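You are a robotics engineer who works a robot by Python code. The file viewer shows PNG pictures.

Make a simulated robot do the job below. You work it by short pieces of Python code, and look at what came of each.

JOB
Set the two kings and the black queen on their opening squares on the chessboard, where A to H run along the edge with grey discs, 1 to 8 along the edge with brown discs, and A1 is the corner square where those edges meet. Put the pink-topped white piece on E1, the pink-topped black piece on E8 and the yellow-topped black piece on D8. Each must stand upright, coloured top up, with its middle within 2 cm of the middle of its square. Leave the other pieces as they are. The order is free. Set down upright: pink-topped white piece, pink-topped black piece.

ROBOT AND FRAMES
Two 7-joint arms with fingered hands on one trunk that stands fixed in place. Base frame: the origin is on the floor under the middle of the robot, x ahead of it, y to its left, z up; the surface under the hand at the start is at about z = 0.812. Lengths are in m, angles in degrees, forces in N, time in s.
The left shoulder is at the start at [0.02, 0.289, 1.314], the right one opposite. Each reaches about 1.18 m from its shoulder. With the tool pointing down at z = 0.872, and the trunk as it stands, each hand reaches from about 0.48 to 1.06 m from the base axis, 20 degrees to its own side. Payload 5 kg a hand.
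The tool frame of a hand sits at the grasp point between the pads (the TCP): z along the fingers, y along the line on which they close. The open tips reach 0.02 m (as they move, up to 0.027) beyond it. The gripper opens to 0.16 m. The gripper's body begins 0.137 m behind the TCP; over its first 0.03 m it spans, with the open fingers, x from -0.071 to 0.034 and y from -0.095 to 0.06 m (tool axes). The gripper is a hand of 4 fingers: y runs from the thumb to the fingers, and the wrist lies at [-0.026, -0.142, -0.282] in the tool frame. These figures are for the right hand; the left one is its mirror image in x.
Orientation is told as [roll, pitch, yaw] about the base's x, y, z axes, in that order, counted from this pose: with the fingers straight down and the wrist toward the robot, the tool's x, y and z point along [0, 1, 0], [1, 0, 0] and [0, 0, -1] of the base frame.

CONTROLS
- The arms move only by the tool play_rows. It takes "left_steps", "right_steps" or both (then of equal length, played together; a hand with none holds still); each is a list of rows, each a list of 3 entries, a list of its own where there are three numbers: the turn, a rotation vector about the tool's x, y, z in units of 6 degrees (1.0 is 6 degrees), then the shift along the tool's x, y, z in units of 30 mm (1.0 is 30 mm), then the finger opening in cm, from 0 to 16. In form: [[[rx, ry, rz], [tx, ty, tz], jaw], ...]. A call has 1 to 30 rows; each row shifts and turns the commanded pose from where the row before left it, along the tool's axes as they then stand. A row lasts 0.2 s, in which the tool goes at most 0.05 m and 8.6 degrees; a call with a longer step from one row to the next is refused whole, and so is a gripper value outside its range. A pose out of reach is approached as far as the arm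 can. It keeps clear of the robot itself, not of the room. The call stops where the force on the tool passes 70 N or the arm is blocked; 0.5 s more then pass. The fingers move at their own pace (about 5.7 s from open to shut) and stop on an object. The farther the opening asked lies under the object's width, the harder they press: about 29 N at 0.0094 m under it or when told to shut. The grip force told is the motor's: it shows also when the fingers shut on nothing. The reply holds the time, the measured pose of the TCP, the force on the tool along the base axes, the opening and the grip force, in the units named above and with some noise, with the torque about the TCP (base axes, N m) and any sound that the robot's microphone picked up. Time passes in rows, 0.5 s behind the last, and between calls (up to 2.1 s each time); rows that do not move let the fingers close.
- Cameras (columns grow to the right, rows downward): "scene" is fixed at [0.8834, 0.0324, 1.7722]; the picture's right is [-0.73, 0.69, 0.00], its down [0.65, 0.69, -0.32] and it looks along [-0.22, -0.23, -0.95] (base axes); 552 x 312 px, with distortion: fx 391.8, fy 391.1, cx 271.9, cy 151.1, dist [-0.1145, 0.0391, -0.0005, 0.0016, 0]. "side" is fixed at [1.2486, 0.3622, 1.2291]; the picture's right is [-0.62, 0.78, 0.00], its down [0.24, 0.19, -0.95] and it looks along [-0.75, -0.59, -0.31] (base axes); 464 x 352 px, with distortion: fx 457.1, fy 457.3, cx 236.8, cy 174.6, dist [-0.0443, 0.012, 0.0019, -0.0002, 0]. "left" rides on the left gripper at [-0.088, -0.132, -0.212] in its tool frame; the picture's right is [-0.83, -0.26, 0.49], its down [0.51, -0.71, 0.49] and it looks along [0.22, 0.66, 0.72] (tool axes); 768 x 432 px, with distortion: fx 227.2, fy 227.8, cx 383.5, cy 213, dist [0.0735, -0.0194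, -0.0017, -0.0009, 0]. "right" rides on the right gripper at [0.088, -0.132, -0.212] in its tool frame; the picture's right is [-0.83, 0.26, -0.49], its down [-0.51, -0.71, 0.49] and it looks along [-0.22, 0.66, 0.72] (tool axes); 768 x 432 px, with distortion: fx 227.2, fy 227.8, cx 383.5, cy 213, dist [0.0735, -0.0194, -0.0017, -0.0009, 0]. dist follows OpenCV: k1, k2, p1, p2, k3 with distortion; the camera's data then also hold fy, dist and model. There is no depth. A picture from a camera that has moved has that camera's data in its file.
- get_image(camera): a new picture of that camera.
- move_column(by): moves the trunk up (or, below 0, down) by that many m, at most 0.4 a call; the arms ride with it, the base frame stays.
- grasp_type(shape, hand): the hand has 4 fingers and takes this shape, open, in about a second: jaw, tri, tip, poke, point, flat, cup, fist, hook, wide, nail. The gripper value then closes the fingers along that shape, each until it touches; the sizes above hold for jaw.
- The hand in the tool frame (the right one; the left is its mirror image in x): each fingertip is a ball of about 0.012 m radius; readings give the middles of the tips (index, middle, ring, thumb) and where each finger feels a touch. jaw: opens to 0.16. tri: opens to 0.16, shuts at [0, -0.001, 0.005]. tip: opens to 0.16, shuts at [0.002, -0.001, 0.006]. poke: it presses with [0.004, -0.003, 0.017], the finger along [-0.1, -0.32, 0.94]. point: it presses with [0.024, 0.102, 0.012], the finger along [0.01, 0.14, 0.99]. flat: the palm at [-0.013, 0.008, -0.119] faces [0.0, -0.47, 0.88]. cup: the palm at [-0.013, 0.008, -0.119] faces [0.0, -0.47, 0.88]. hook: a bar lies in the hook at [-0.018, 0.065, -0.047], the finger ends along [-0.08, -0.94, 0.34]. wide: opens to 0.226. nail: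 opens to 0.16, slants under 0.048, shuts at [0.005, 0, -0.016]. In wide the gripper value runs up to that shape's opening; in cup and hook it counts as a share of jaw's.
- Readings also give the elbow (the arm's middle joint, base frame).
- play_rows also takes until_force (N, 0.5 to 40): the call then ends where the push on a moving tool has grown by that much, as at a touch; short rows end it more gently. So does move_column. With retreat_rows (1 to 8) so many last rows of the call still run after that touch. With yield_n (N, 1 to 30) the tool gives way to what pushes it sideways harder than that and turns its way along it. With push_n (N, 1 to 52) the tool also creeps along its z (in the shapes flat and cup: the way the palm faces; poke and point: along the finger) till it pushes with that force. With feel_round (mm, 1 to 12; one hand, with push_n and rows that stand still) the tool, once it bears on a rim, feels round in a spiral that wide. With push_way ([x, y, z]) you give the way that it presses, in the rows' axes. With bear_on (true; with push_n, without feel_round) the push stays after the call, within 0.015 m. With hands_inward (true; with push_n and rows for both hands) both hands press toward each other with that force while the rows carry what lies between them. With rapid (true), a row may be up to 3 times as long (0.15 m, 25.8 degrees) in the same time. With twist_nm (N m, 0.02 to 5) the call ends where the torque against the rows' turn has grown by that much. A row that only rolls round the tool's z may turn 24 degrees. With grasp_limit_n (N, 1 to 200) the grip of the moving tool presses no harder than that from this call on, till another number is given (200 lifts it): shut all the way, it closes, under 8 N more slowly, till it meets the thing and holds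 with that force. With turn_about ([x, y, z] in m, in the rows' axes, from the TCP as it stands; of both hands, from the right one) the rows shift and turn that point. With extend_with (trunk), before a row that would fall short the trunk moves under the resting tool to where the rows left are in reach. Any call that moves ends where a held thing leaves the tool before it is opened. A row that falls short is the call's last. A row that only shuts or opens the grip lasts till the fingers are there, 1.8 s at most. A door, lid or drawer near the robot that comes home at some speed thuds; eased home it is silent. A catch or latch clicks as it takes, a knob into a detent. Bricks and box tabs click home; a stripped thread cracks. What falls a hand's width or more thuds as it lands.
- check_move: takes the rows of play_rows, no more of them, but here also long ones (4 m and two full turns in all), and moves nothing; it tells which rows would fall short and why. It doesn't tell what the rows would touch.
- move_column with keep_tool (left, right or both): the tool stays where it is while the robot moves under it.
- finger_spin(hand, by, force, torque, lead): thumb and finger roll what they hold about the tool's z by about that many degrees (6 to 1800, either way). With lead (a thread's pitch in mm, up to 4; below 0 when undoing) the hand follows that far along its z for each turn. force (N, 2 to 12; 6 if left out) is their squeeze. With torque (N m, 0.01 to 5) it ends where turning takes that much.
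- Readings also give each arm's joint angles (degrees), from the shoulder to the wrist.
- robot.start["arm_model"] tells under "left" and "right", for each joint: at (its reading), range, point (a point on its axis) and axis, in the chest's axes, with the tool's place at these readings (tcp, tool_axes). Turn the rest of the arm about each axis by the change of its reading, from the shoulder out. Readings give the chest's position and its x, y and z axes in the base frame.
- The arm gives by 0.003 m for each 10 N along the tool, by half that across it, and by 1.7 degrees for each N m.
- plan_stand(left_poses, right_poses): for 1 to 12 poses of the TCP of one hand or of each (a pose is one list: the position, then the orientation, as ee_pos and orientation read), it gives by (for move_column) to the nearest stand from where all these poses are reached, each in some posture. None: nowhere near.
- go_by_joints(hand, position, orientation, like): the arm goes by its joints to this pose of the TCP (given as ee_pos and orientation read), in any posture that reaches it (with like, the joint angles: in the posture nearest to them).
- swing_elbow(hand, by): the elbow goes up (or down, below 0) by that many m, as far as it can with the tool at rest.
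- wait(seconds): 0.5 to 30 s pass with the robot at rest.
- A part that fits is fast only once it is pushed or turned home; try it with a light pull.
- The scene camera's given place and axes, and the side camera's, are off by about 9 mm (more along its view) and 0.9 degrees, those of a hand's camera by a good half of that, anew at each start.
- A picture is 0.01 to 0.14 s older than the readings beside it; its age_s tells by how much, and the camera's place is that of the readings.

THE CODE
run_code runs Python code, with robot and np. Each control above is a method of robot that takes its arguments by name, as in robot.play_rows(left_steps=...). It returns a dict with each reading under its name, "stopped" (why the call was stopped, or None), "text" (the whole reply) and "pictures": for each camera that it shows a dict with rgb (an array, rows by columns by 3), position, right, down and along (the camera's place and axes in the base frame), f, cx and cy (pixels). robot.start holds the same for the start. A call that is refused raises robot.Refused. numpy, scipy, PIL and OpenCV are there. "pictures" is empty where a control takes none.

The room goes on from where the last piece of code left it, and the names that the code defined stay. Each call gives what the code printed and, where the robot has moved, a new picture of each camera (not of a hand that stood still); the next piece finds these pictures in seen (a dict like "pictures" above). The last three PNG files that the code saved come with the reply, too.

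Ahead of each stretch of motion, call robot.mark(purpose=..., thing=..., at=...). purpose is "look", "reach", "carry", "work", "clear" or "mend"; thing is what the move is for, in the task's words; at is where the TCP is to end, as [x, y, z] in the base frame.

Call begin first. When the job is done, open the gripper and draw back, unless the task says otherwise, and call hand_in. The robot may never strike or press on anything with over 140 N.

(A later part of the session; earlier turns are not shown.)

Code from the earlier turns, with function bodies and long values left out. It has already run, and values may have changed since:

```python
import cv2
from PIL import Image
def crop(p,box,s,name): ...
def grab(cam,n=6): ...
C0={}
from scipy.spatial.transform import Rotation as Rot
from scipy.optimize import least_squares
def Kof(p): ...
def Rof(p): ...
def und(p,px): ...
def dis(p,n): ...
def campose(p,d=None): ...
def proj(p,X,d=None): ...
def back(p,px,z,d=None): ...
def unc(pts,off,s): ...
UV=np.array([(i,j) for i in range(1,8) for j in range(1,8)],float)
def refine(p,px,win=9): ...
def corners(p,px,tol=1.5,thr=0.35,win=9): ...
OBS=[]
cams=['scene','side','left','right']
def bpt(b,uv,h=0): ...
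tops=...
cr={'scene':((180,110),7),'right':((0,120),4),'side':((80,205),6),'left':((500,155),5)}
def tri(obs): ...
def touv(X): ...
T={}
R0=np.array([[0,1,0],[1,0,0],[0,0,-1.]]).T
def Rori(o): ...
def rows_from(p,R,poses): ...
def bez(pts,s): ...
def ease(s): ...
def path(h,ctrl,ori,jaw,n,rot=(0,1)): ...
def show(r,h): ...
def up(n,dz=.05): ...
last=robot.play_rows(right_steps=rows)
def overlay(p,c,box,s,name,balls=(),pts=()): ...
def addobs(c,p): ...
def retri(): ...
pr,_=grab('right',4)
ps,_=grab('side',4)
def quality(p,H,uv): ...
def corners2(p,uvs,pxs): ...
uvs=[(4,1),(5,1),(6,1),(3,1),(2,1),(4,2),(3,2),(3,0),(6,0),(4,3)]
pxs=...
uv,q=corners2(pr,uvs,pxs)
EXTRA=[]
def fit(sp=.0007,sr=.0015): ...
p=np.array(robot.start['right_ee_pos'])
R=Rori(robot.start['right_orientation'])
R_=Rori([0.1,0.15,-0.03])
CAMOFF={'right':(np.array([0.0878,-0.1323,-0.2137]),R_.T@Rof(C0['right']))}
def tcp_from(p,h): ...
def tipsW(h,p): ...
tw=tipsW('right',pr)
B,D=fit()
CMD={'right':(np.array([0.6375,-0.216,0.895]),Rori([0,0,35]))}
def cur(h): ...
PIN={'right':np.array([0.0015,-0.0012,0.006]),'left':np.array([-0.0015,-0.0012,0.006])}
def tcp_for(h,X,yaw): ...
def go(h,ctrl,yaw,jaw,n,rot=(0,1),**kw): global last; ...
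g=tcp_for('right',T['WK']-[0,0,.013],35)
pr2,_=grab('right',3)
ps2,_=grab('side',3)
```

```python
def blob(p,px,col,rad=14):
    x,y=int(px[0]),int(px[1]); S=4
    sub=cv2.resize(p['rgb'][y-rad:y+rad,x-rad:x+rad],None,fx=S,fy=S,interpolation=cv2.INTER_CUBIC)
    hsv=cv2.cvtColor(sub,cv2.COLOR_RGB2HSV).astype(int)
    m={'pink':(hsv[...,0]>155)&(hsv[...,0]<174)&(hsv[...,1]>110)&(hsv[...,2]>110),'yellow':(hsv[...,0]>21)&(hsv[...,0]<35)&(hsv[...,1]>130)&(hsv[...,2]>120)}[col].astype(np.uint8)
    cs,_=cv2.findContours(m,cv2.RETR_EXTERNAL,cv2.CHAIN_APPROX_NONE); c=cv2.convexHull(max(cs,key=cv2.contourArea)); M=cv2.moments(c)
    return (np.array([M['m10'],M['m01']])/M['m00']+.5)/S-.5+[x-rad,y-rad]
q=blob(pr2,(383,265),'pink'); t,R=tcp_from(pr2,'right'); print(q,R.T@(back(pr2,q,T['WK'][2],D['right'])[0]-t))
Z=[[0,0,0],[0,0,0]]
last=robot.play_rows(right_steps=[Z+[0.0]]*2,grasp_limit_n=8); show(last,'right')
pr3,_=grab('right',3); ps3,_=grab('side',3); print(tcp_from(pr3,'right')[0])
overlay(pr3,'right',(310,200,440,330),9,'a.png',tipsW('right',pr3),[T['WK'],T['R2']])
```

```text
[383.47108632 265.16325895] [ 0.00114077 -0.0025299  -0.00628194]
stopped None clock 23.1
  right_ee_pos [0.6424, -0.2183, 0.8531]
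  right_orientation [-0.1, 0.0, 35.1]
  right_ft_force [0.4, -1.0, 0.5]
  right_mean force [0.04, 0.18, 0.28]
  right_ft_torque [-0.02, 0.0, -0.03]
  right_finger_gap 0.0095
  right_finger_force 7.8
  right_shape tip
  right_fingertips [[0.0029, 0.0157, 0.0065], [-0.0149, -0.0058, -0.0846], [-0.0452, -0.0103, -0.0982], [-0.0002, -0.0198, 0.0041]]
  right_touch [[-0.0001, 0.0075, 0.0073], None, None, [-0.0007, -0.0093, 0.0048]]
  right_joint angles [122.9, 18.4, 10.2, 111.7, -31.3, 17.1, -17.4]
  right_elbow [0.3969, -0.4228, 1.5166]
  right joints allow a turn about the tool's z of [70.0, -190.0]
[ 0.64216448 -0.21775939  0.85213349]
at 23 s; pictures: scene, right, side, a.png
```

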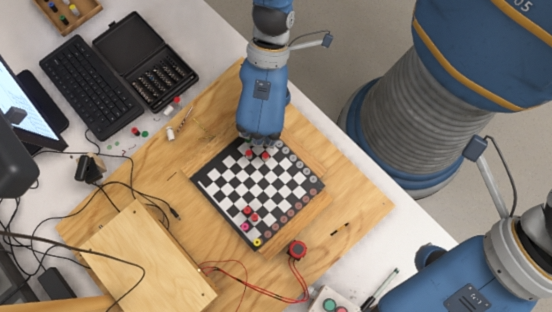

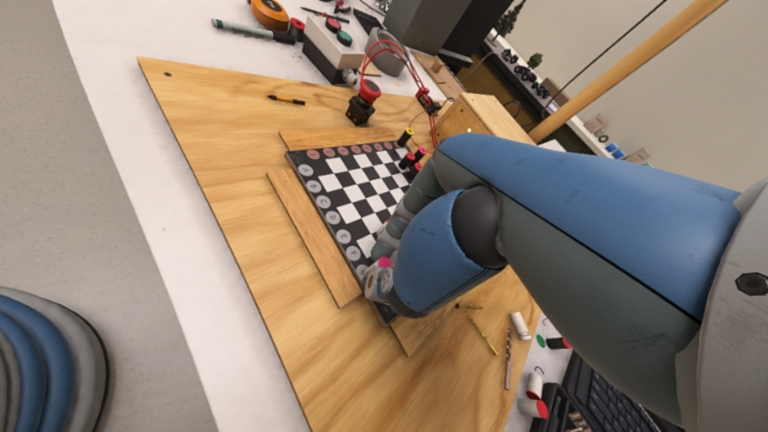

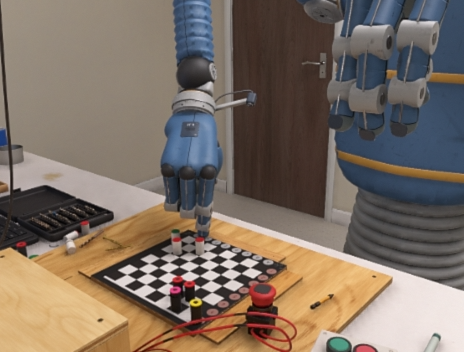

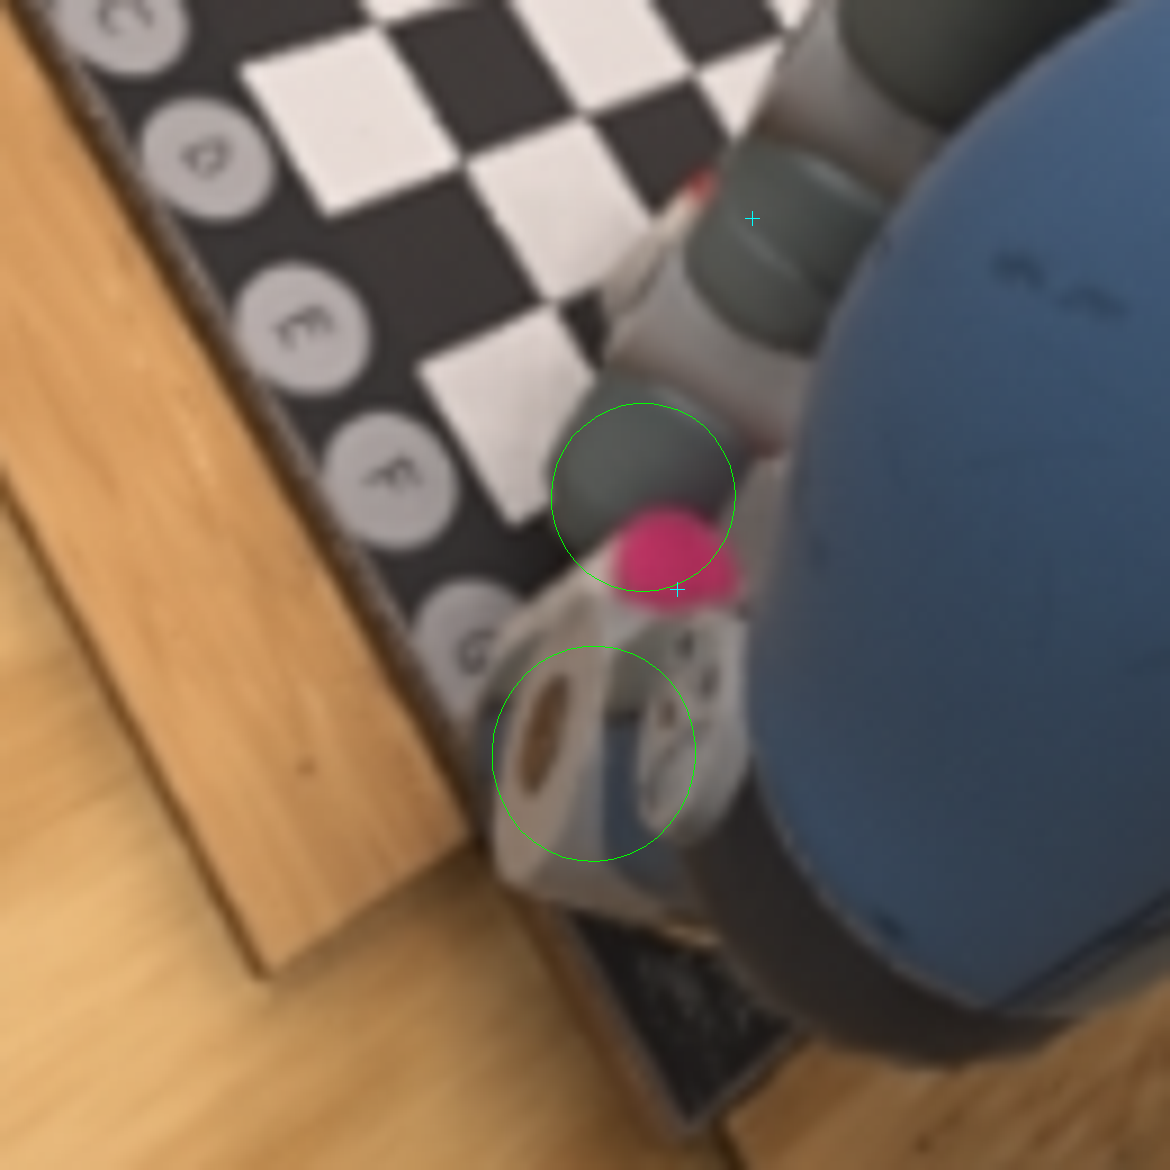

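```python
def held(h):
    t=last[h+'_touch']; return (np.array(t[0])+np.array(t[3]))/2
def sync(h,p):
    t,R=tcp_from(p,h); CMD[h]=((t+np.array(last[h+'_ee_pos']))/2,R)
sync('right',pr3); zg=CMD['right'][0][2]
E1=bpt(B,(4.5,.5))[0]
g=E1-Rori([0,0,40])@held('right'); g[2]=zg; print(E1,g)
robot.mark(purpose='carry',thing='pink-topped white piece',at=g.round(4).tolist())
p0=CMD['right'][0]
go('right',[p0+[0,0,.035],p0+[0,0,.055],g+[0,0,.055],g+[0,0,.035],g+[0,0,.007]],40,0.0,14,rot=(.2,.8))
pr4,_=grab('right',3); ps4,_=grab('side',3); print(tcp_from(pr4,'right')[0])
overlay(pr4,'right',(310,200,440,330),9,'a.png',[],[E1])
overlay(ps4,'side',(185,200,245,265),16,'b.png',tipsW('right',pr4),[E1])
```

```text
[ 0.66163457 -0.16188049  0.82370302] [ 0.66206689 -0.16099556  0.85261674]
stopped None clock 26.3
  right_ee_pos [0.6616, -0.1602, 0.8587]
  right_orientation [-0.1, -0.2, 39.8]
  right_ft_force [-0.2, -0.1, 0.4]
  right_ft_torque [0.0, -0.02, 0.05]
  right_finger_gap 0.0095
  right_finger_force 8.1
  right_shape tip
  right_fingertips [[0.0029, 0.0157, 0.0065], [-0.0146, -0.0035, -0.0913], [-0.0449, -0.0071, -0.1038], [-0.0002, -0.0198, 0.0041]]
  right_touch [[0.0003, 0.0064, 0.0074], None, None, [-0.0009, -0.009, 0.0052]]
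  right_joint angles [121.3, 14.8, 14.9, 107.5, -31.7, 13.2, -16.9]
  right_elbow [0.4074, -0.3961, 1.5108]
  right joints allow a turn about the tool's z of [60.0, -180.0]
[ 0.6629862  -0.16197103  0.85985632]
at 26 s; pictures: scene, right, side, a.png, b.png
```

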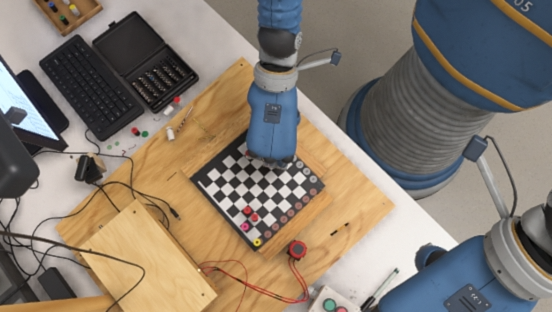

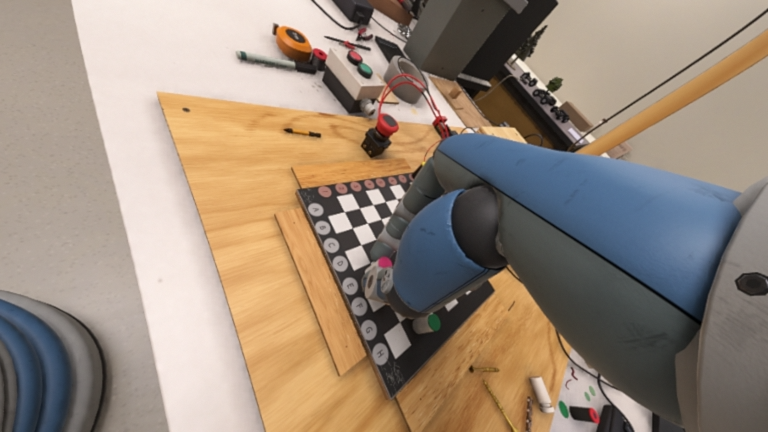

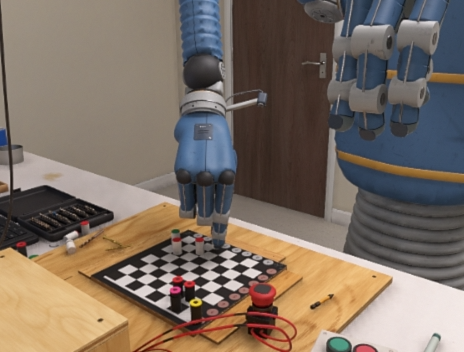

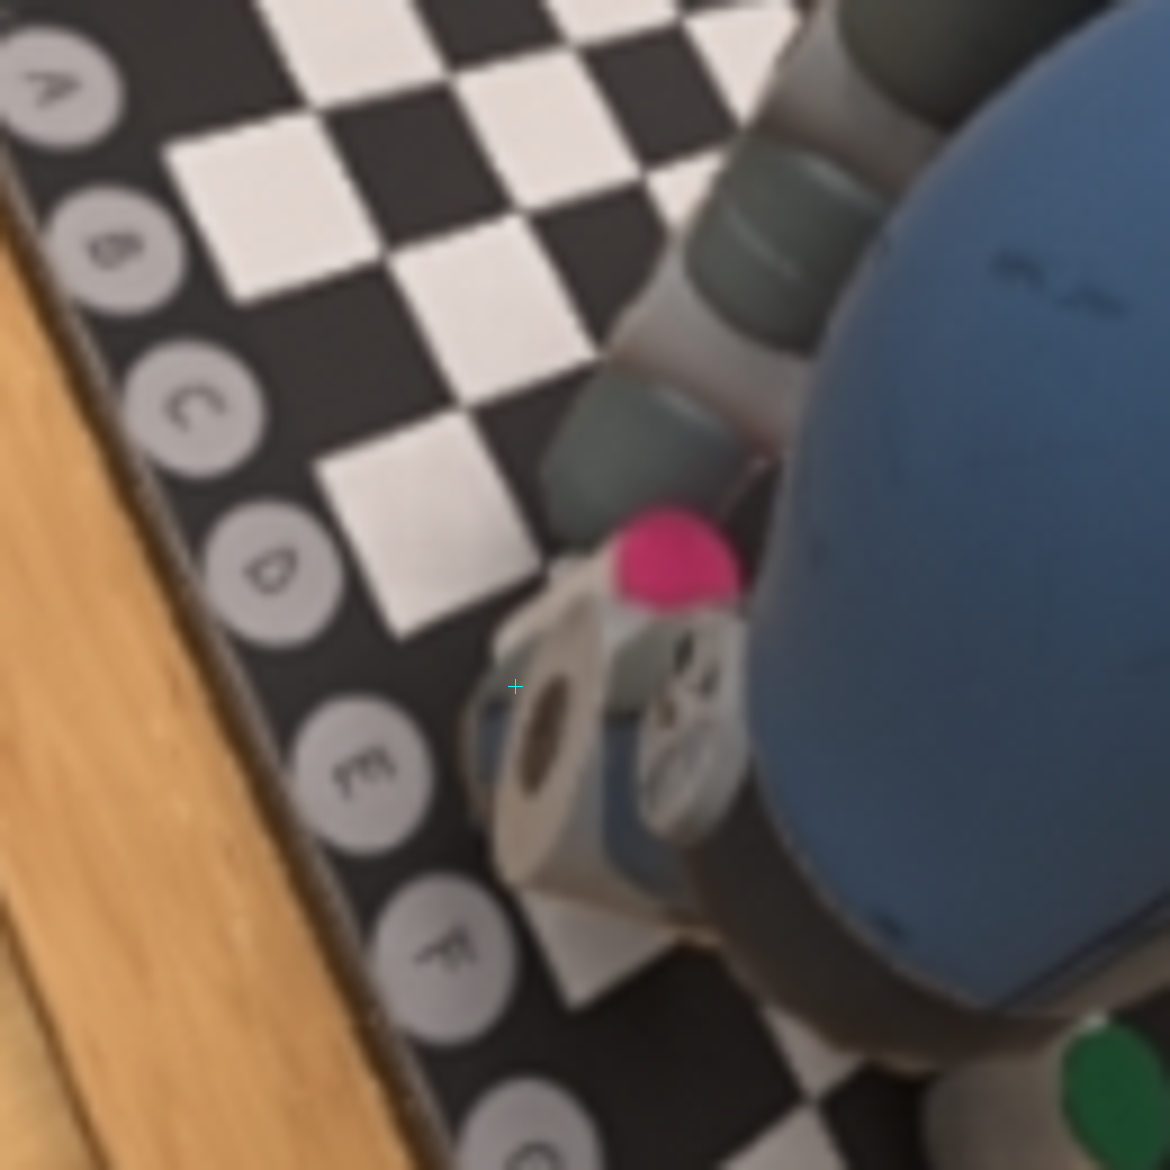

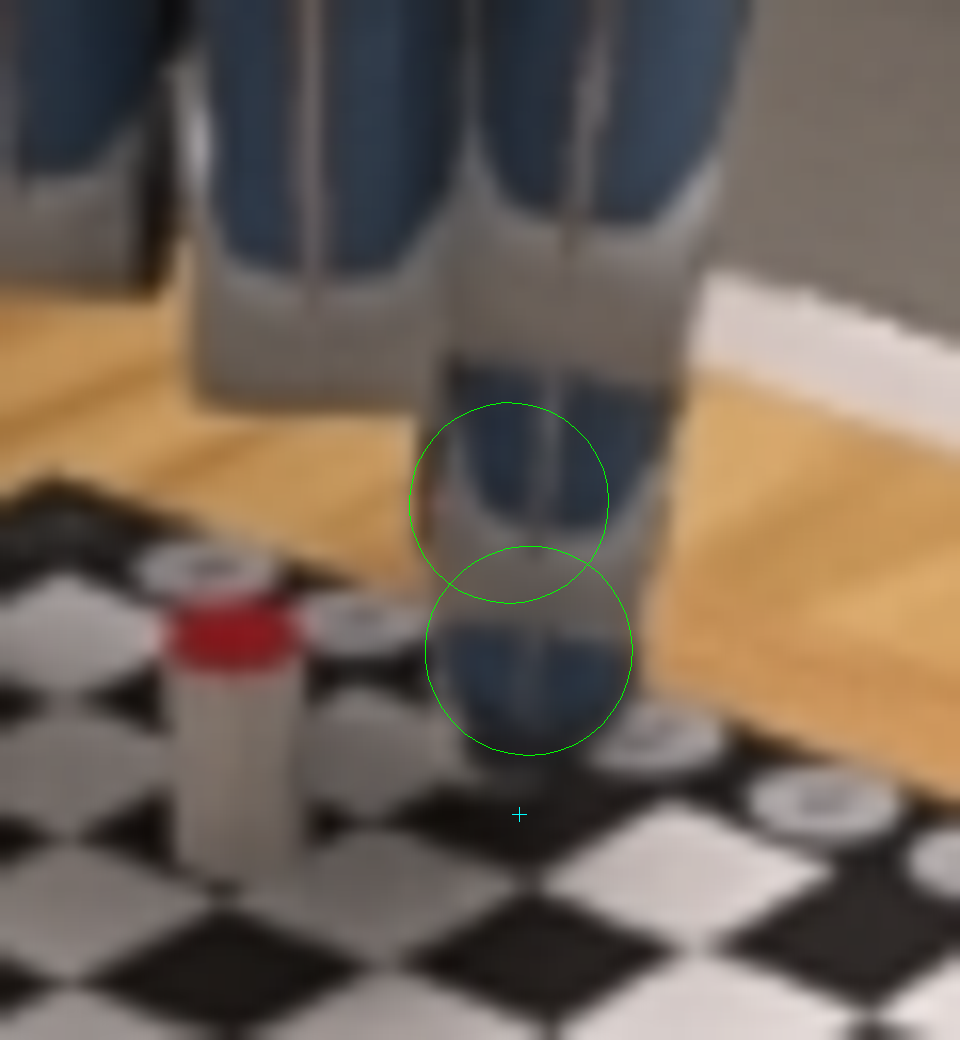

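```python
def lower(h,mm):
    global last
    last=robot.play_rows(**{h+'_steps':[[[0,0,0],[0,0,a/30],0.0] for a in mm]},until_force=2.0); CMD.pop(h,None); show(last,h)
lower('right',[3,2.5,1.5,1,.7,.5])
pr5,_=grab('right',3); print(tcp_from(pr5,'right')[0],zg)
overlay(pr5,'right',(310,200,440,330),7,'a.png',[],[E1])
```

```text
stopped None clock 27.8
  right_ee_pos [0.6612, -0.1603, 0.8511]
  right_orientation [-0.1, -0.1, 39.8]
  right_ft_force [-0.3, 0.5, 2.2]
  right_ft_torque [0.03, 0.03, -0.01]
  right_finger_gap 0.0106
  right_finger_force 8.3
  right_shape tip
  right_fingertips [[0.0029, 0.0157, 0.0065], [-0.0146, -0.0035, -0.0913], [-0.0449, -0.0071, -0.1038], [0.0, -0.021, 0.0049]]
  right_touch [[0.0012, 0.0055, 0.0064], None, None, [-0.0013, -0.0088, 0.0048]]
  right_joint angles [120.4, 14.5, 14.8, 107.0, -31.6, 13.7, -17.0]
  right_elbow [0.4134, -0.3943, 1.5055]
  right joints allow a turn about the tool's z of [60.0, -180.0]
[ 0.66287873 -0.15926099  0.85216171] 0.8526167428866087
at 28 s; pictures: scene, right, side, a.png
```

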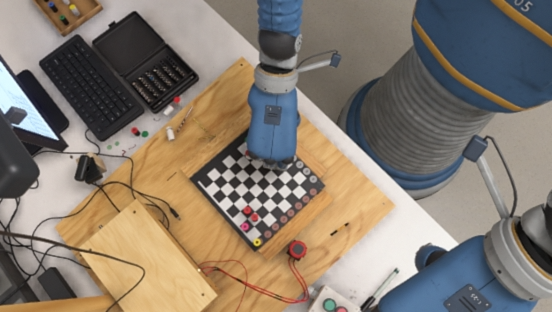

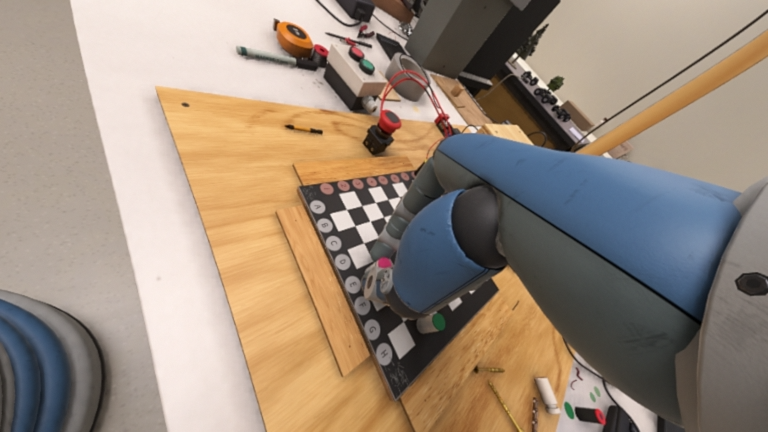

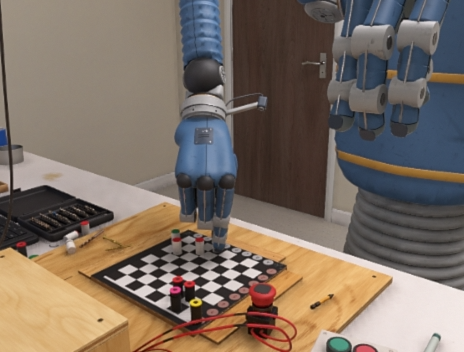

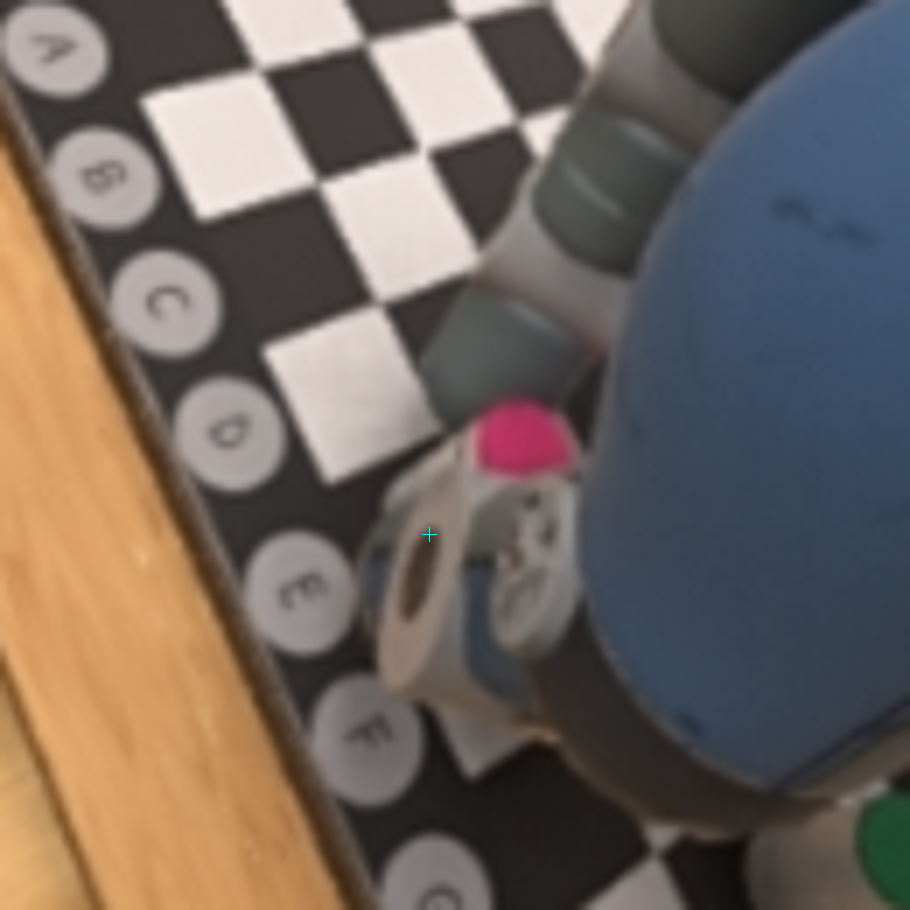

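```python
sync('right',pr5); p0=CMD['right'][0]
robot.mark(purpose='clear',thing='pink-topped white piece',at=(p0+[0,0,.04]).round(4).tolist())
def release(h,jaw,ups=(3,8,13,16)):
    global last
    rows=[Z+[jaw]]+[Z+[jaw]]+[[[0,0,0],[0,0,-a/30],jaw] for a in ups]
    last=robot.play_rows(**{h+'_steps':rows}); show(last,h)
    p,R=CMD[h]; CMD[h]=(p+R@[0,0,-sum(ups)/1000],R)
release('right',3.6)
assert last['stopped'] is None
g=tcp_for('right',T['BQ']-[0,0,.013],20)
robot.mark(purpose='reach',thing='yellow-topped black piece',at=g.round(4).tolist())
p0=CMD['right'][0]
go('right',[p0+[0.01,0.005,.04],g+[-0.01,-0.005,.085],g+[0,0,.043]],20,3.6,14)
pr6,_=grab('right',3); ps6,_=grab('side',3); print(tcp_from(pr6,'right')[0],g)
overlay(pr6,'right',(310,200,440,330),9,'a.png',tipsW('right',pr6),[T['BQ'],T['BK']])
overlay(ps6,'side',(150,215,250,330),10,'b.png',tipsW('right',pr6),[E1,T['BQ']])
```

```text
stopped None clock 30.8
  right_ee_pos [0.6619, -0.1601, 0.8886]
  right_orientation [-0.1, -0.1, 39.8]
  right_ft_force [-0.4, 0.8, 0.4]
  right_ft_torque [0.01, 0.01, 0.02]
  right_finger_gap 0.0357
  right_finger_force 0.1
  right_shape tip
  right_fingertips [[0.0016, 0.0312, 0.0064], [-0.0162, -0.0052, -0.074], [-0.0451, -0.0115, -0.0869], [0.0003, -0.0324, 0.005]]
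  right_joint angles [124.9, 15.2, 15.1, 109.1, -31.3, 11.1, -16.4]
  right_elbow [0.3957, -0.4003, 1.5371]
  right joints allow a turn about the tool's z of [50.0, -180.0]
stopped None clock 34.6
  right_ee_pos [0.8515, -0.0428, 0.8918]
  right_orientation [-0.1, 0.1, 20.1]
  right_ft_force [0.9, 0.4, -0.5]
  right_ft_torque [0.0, -0.01, 0.0]
  right_finger_gap 0.0357
  right_finger_force 0.1
  right_shape tip
  right_fingertips [[0.0016, 0.0312, 0.0064], [-0.0162, -0.0052, -0.074], [-0.0451, -0.0115, -0.0869], [0.0003, -0.0324, 0.005]]
  right_joint angles [114.9, -9.0, 11.0, 73.9, -11.7, -3.8, 1.9]
  right_elbow [0.4322, -0.213, 1.4685]
  right joints allow a turn about the tool's z of [10.0, -60.0]
[ 0.85117315 -0.04297277  0.89222956] [ 0.85042704 -0.03969853  0.85030927]
at 35 s; pictures: scene, right, side, a.png, b.png
```

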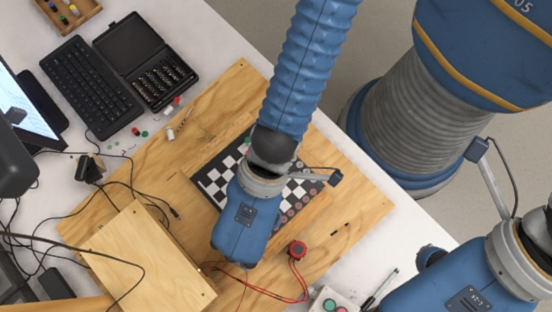

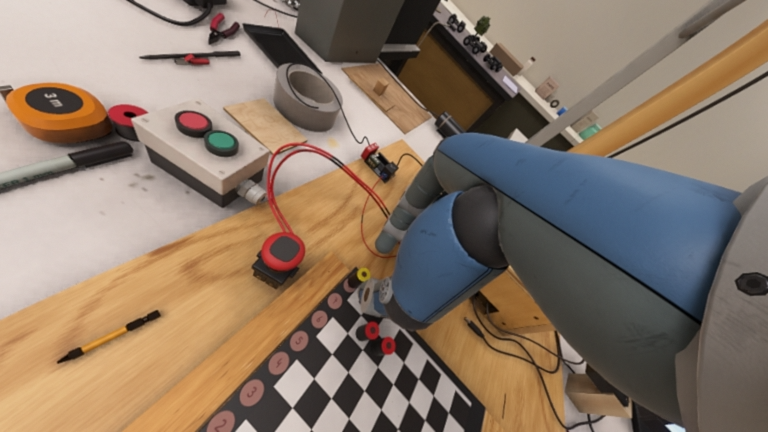

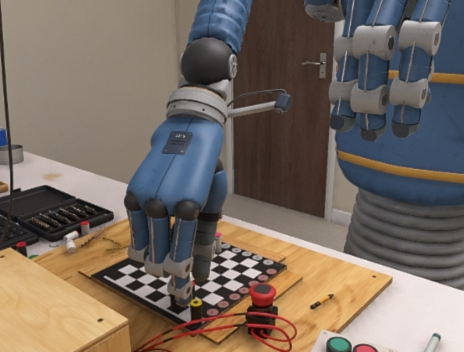

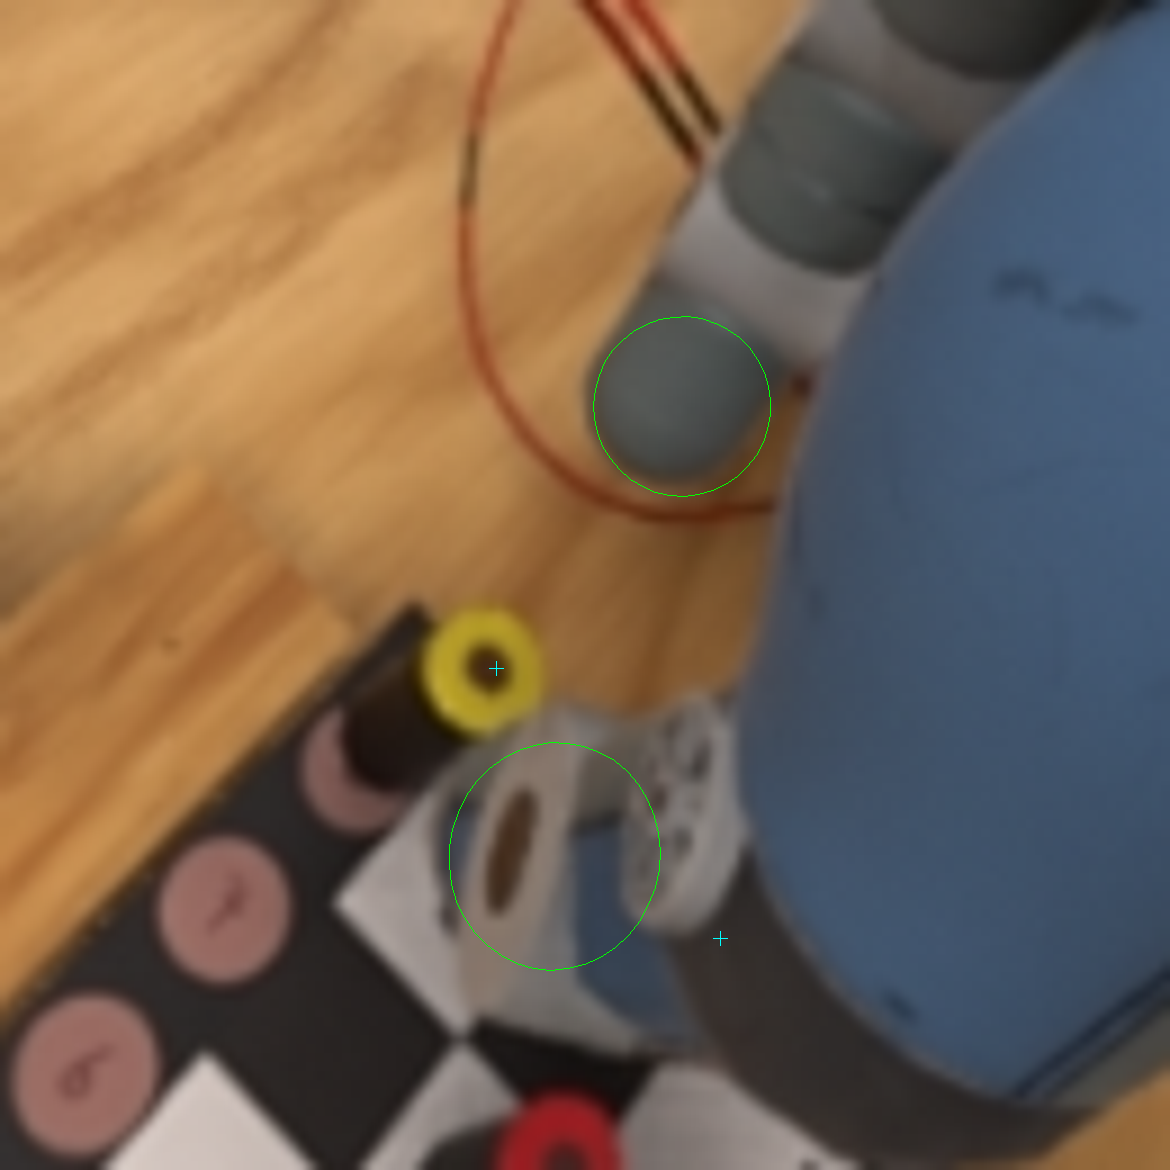

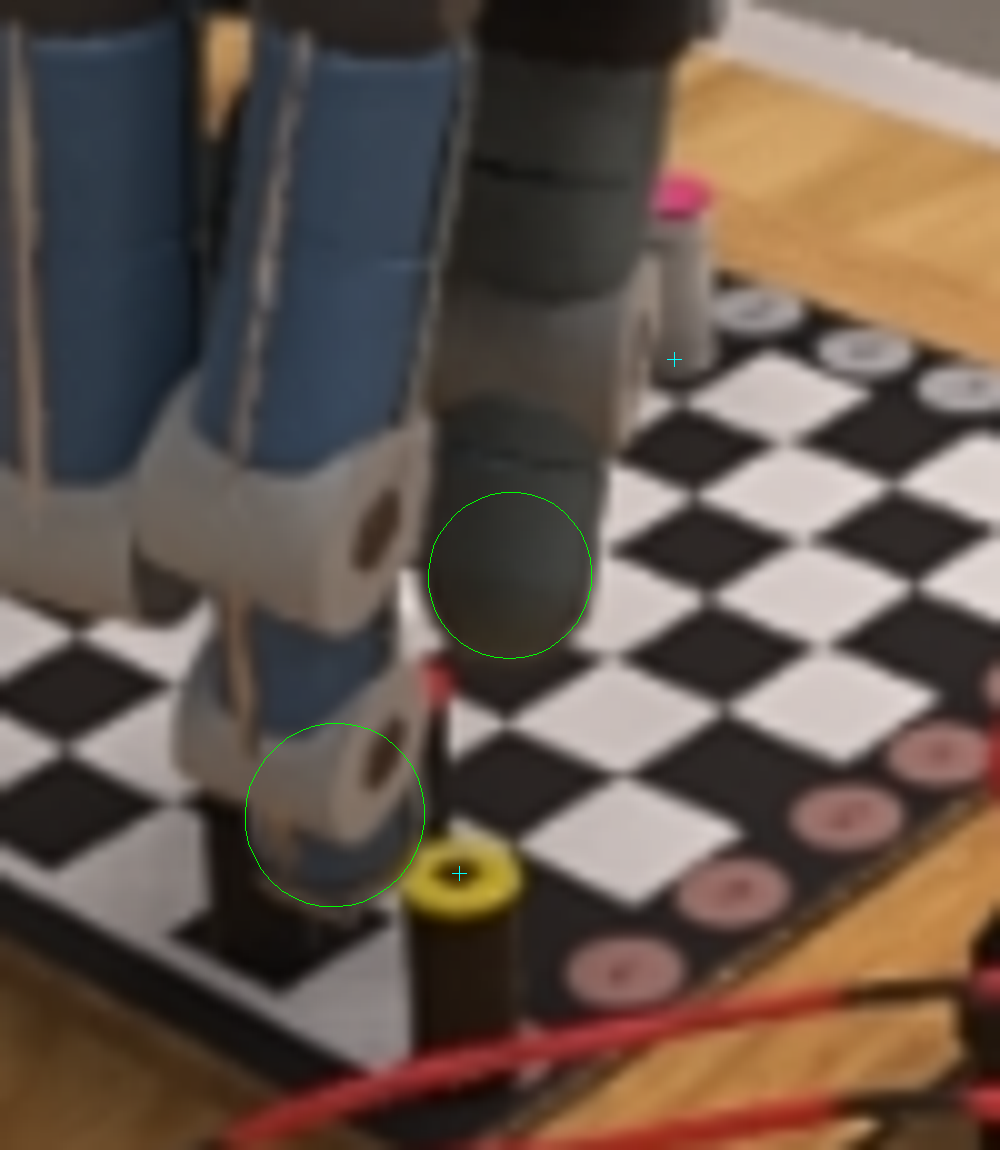

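```python
def addobs(c,p):
    uvs=np.array([(2,2),(6,2),(6,6),(2,6),(4,4)],float)
    try:
        uv,q=corners2(p,uvs,proj(p,bpt(B,uvs),D[c])); print('corners',len(uv),'off',(q-proj(p,bpt(B,uv),D[c])).mean(0).round(2))
        if len(uv)>=8: OBS.append((c,p,uv,q))
    except Exception as e: print('fail',e)
for p_ in (pr2,pr4,pr6): addobs('right',p_)
tw=tipsW('right',pr6)
EXTRA.append(('right',pr6,tw[0],unc([(672,396)],(310,200),9),1.0))
EXTRA.append(('side',ps6,tw[1],unc([(510,577)],(150,215),10),np.array([1.,1.5])))
B,D=fit(); retri()
q=blob(pr6,(363,274),'yellow'); X=back(pr6,q,T['BQ'][2],D['right'])[0]; print('BQ by hand cam',X)
X=(X+T['BQ'])/2
sync('right',pr6)
PIN['right']=np.array([0.0012,-0.0012,0.006])
g=tcp_for('right',X-[0,0,.012],20); print('from',CMD['right'][0],'to',g)
robot.mark(purpose='reach',thing='yellow-topped black piece',at=g.round(4).tolist())
go('right',[g+[0,0,.035],g+[0,0,.02],g],20,3.6,7)
pr7,_=grab('right',3); ps7,_=grab('side',3); t,R=tcp_from(pr7,'right'); print(t)
q=blob(pr7,(383,265),'yellow'); print(q,R.T@(back(pr7,q,T['BQ'][2],D['right'])[0]-t))
overlay(pr7,'right',(310,200,440,330),8,'a.png',tipsW('right',pr7),[T['BQ'],T['BK']])
overlay(ps7,'side',(150,245,250,340),10,'b.png',tipsW('right',pr7),[T['BQ']])
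```

```text
corners 19 off [-1.   -0.29]
corners 9 off [-0.21 -0.27]
corners 14 off [-1.22  0.42]
b [ 0.7501 -0.1496  0.8237 -0.0012  0.0253  0.0254] sd [0.0009 0.0007 0.0012 0.0019 0.0001 0.0001] rms 0.10007498463498321
scene [ 2.1 -0.  -8.6] [-0.68  0.5  -0.64]
side [-1.8 -0.1 -0.2] [ 0.15 -0.51  0.04]
left [ 3.7 -0.9  3.8] [0.25 0.02 0.07]
right [ 5.4 -0.8  7.2] [ 0.27 -0.04 -0.16]
  per-image [ 0.2  0.3 -0.1] [-0.   -0.02 -0.04]
  per-image [ 0.2 -0.1  0.1] [0.02 0.   0.01]
  per-image [-0.5 -0.6  0.2] [ 0.03 -0.03  0.04]
  per-image [ 0.4  0.3 -0.2] [-0.01  0.07  0.03]
  per-image [-0.2  0.1  0.3] [-0.03 -0.04  0.01]
  per-image [ 0.4 -0.2  0. ] [ 0.04  0.02 -0.06]
WK [ 0.6405 -0.2194  0.8585]; BK [ 0.8449 -0.0844  0.8581]; BQ [ 0.8484 -0.039   0.8572]; G [ 0.6944 -0.2405  0.8547]; R1 [ 0.7162 -0.2145  0.8525]; R2 [ 0.6897 -0.1811  0.8525]; b1 [ 0.8144 -0.111   0.8525]; b2 [ 0.8126 -0.0867  0.8523]; 
BQ by hand cam [ 0.84707366 -0.03844135  0.85722074]
from [ 0.85133658 -0.04288638  0.89201478] to [ 0.84929124 -0.03943397  0.85122074]
stopped None clock 36.4
  right_ee_pos [0.8491, -0.038, 0.8513]
  right_orientation [0.1, -0.1, 19.7]
  right_ft_force [0.2, -0.3, -1.1]
  right_ft_torque [-0.01, -0.01, -0.02]
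  right_finger_gap 0.0357
  right_finger_force 0.1
  right_shape tip
  right_fingertips [[0.0016, 0.0312, 0.0064], [-0.0162, -0.0052, -0.074], [-0.0451, -0.0115, -0.0869], [0.0003, -0.0324, 0.005]]
  right_joint angles [111.0, -10.3, 9.7, 72.2, -11.1, -1.2, 2.5]
  right_elbow [0.4403, -0.2026, 1.4406]
  right joints allow a turn about the tool's z of [10.0, -60.0]
[ 0.84988041 -0.03841907  0.85171472]
[383.67824258 263.86865726] [ 0.00028337 -0.00080526 -0.00550812]
at 36 s; pictures: scene, right, side, a.png, b.png
```

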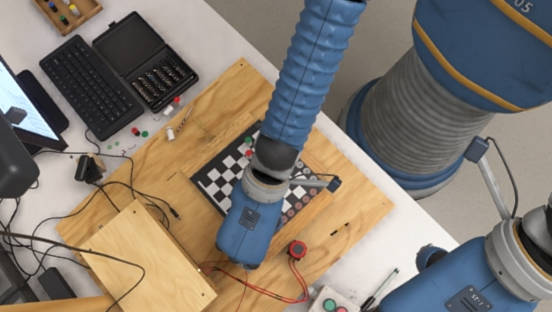

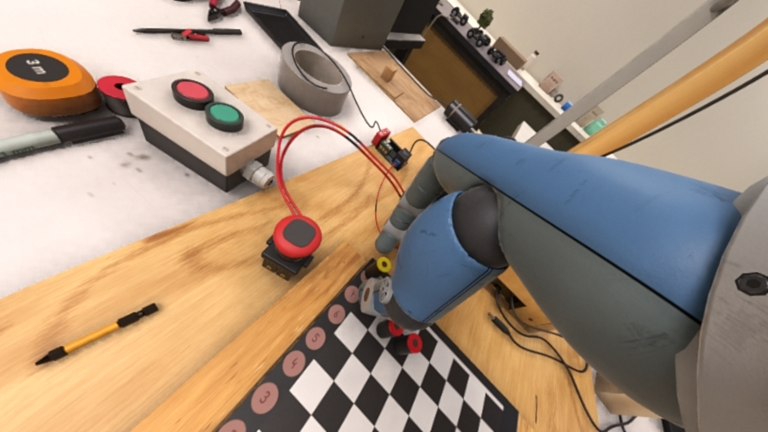

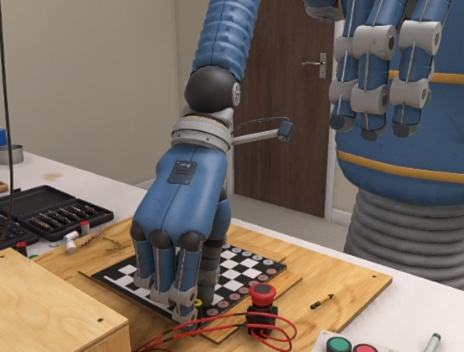

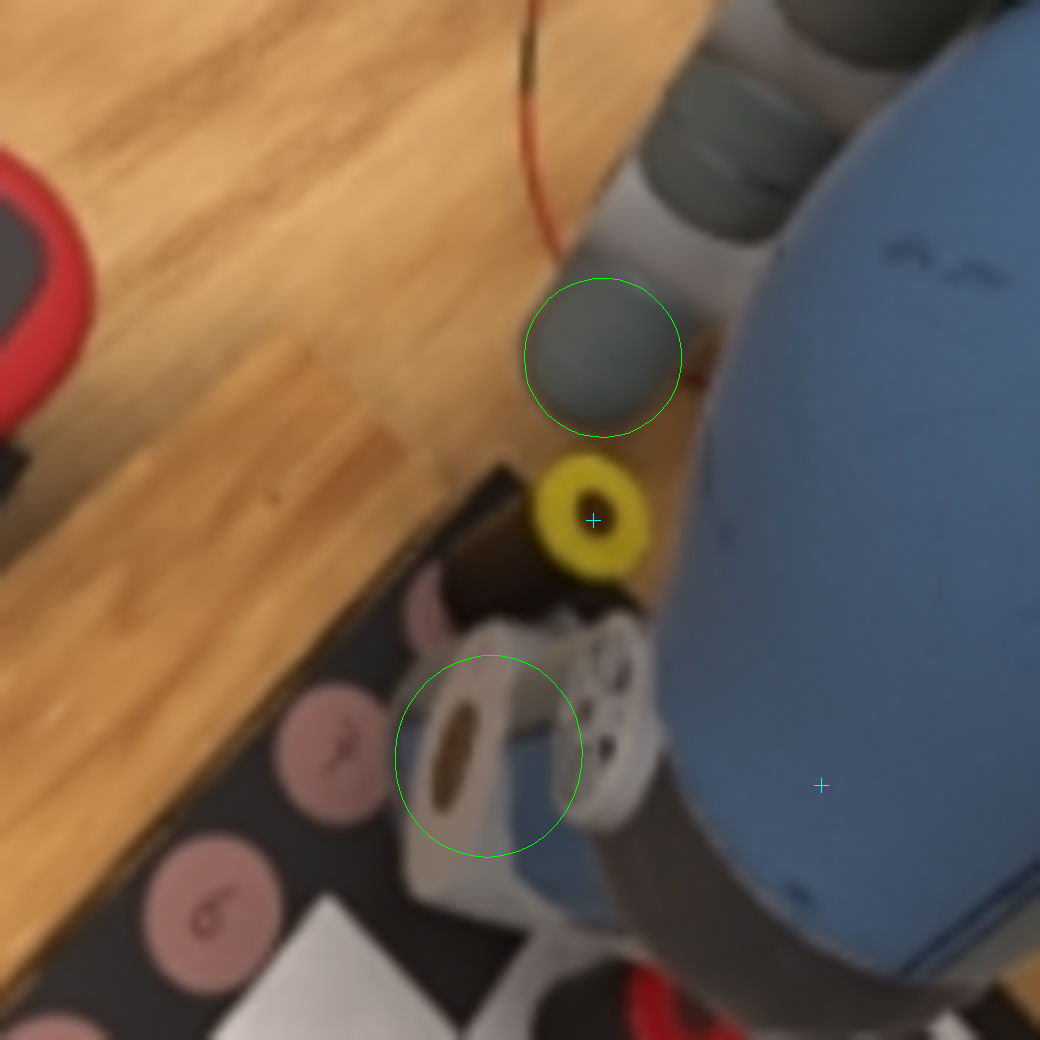

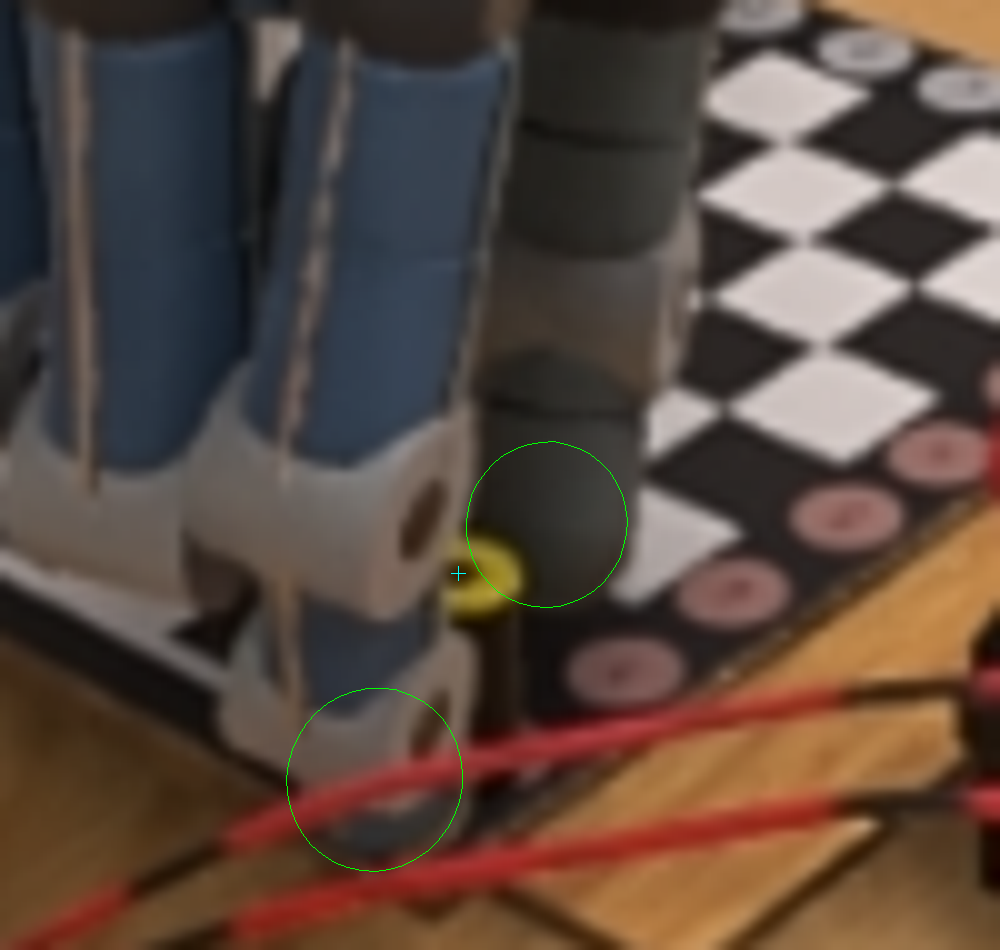

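```python
last=robot.play_rows(right_steps=[Z+[0.0]]*2,grasp_limit_n=8); show(last,'right')
tc=last.get('right_touch'); assert tc and tc[0] and tc[3] and last['right_finger_gap']>.006
pr8,_=grab('right',2); sync('right',pr8); zg=CMD['right'][0][2]
D8=bpt(B,(3.5,7.5))[0]; E8=bpt(B,(4.5,7.5))[0]
g=D8+[0.001,0.001,0]-Rori([0,0,25])@held('right'); g[2]=zg; print(D8,g)
robot.mark(purpose='carry',thing='yellow-topped black piece',at=g.round(4).tolist())
p0=CMD['right'][0]
go('right',[p0+[0,0,.05],p0+[0.004,0,.078],g+[0.004,0,.078],g+[0,0,.05],g+[0,0,.007]],25,0.0,17,rot=(.2,.8))
pr9,_=grab('right',3); ps9,_=grab('side',3); print(tcp_from(pr9,'right')[0])
overlay(pr9,'right',(310,200,440,330),8,'a.png',[],[D8])
overlay(ps9,'side',(120,235,220,330),10,'b.png',[],[D8])
```

```text
stopped None clock 38.4
  right_ee_pos [0.8491, -0.038, 0.8512]
  right_orientation [0.1, -0.1, 19.7]
  right_ft_force [-0.3, 0.6, -0.1]
  right_mean force [-0.1, 0.02, -0.04]
  right_ft_torque [0.04, 0.0, 0.02]
  right_finger_gap 0.0122
  right_finger_force 8.4
  right_shape tip
  right_fingertips [[0.0035, 0.0149, 0.0065], [-0.016, -0.0059, -0.0858], [-0.0447, -0.0099, -0.0974], [0.0002, -0.0211, 0.0038]]
  right_touch [[-0.0005, 0.0064, 0.0075], None, None, [-0.0002, -0.0108, 0.0042]]
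  right_joint angles [111.0, -10.3, 9.6, 72.2, -11.1, -1.2, 2.6]
  right_elbow [0.4426, -0.2012, 1.4398]
  right joints allow a turn about the tool's z of [10.0, -60.0]
[ 0.83904927 -0.13706517  0.82369743] [ 0.84189523 -0.1348182   0.85145469]
stopped None clock 42.9
  right_ee_pos [0.8416, -0.1349, 0.8588]
  right_orientation [0.2, 0.1, 25.1]
  right_ft_force [0.6, 0.6, 0.0]
  right_ft_torque [-0.01, -0.01, -0.01]
  right_finger_gap 0.0122
  right_finger_force 8.0
  right_shape tip
  right_fingertips [[0.0035, 0.0149, 0.0065], [-0.0165, -0.0036, -0.0914], [-0.0454, -0.0069, -0.1033], [0.0002, -0.0211, 0.0038]]
  right_touch [[0.0001, 0.0059, 0.0065], None, None, [0.0002, -0.0102, 0.004]]
  right_joint angles [111.5, 5.5, 17.1, 76.8, -19.5, -2.1, -10.0]
  right_elbow [0.4469, -0.324, 1.4455]
  right joints allow a turn about the tool's z of [30.0, -60.0]
[ 0.84184729 -0.13557666  0.85753728]
at 43 s; pictures: scene, right, side, a.png, b.png
```

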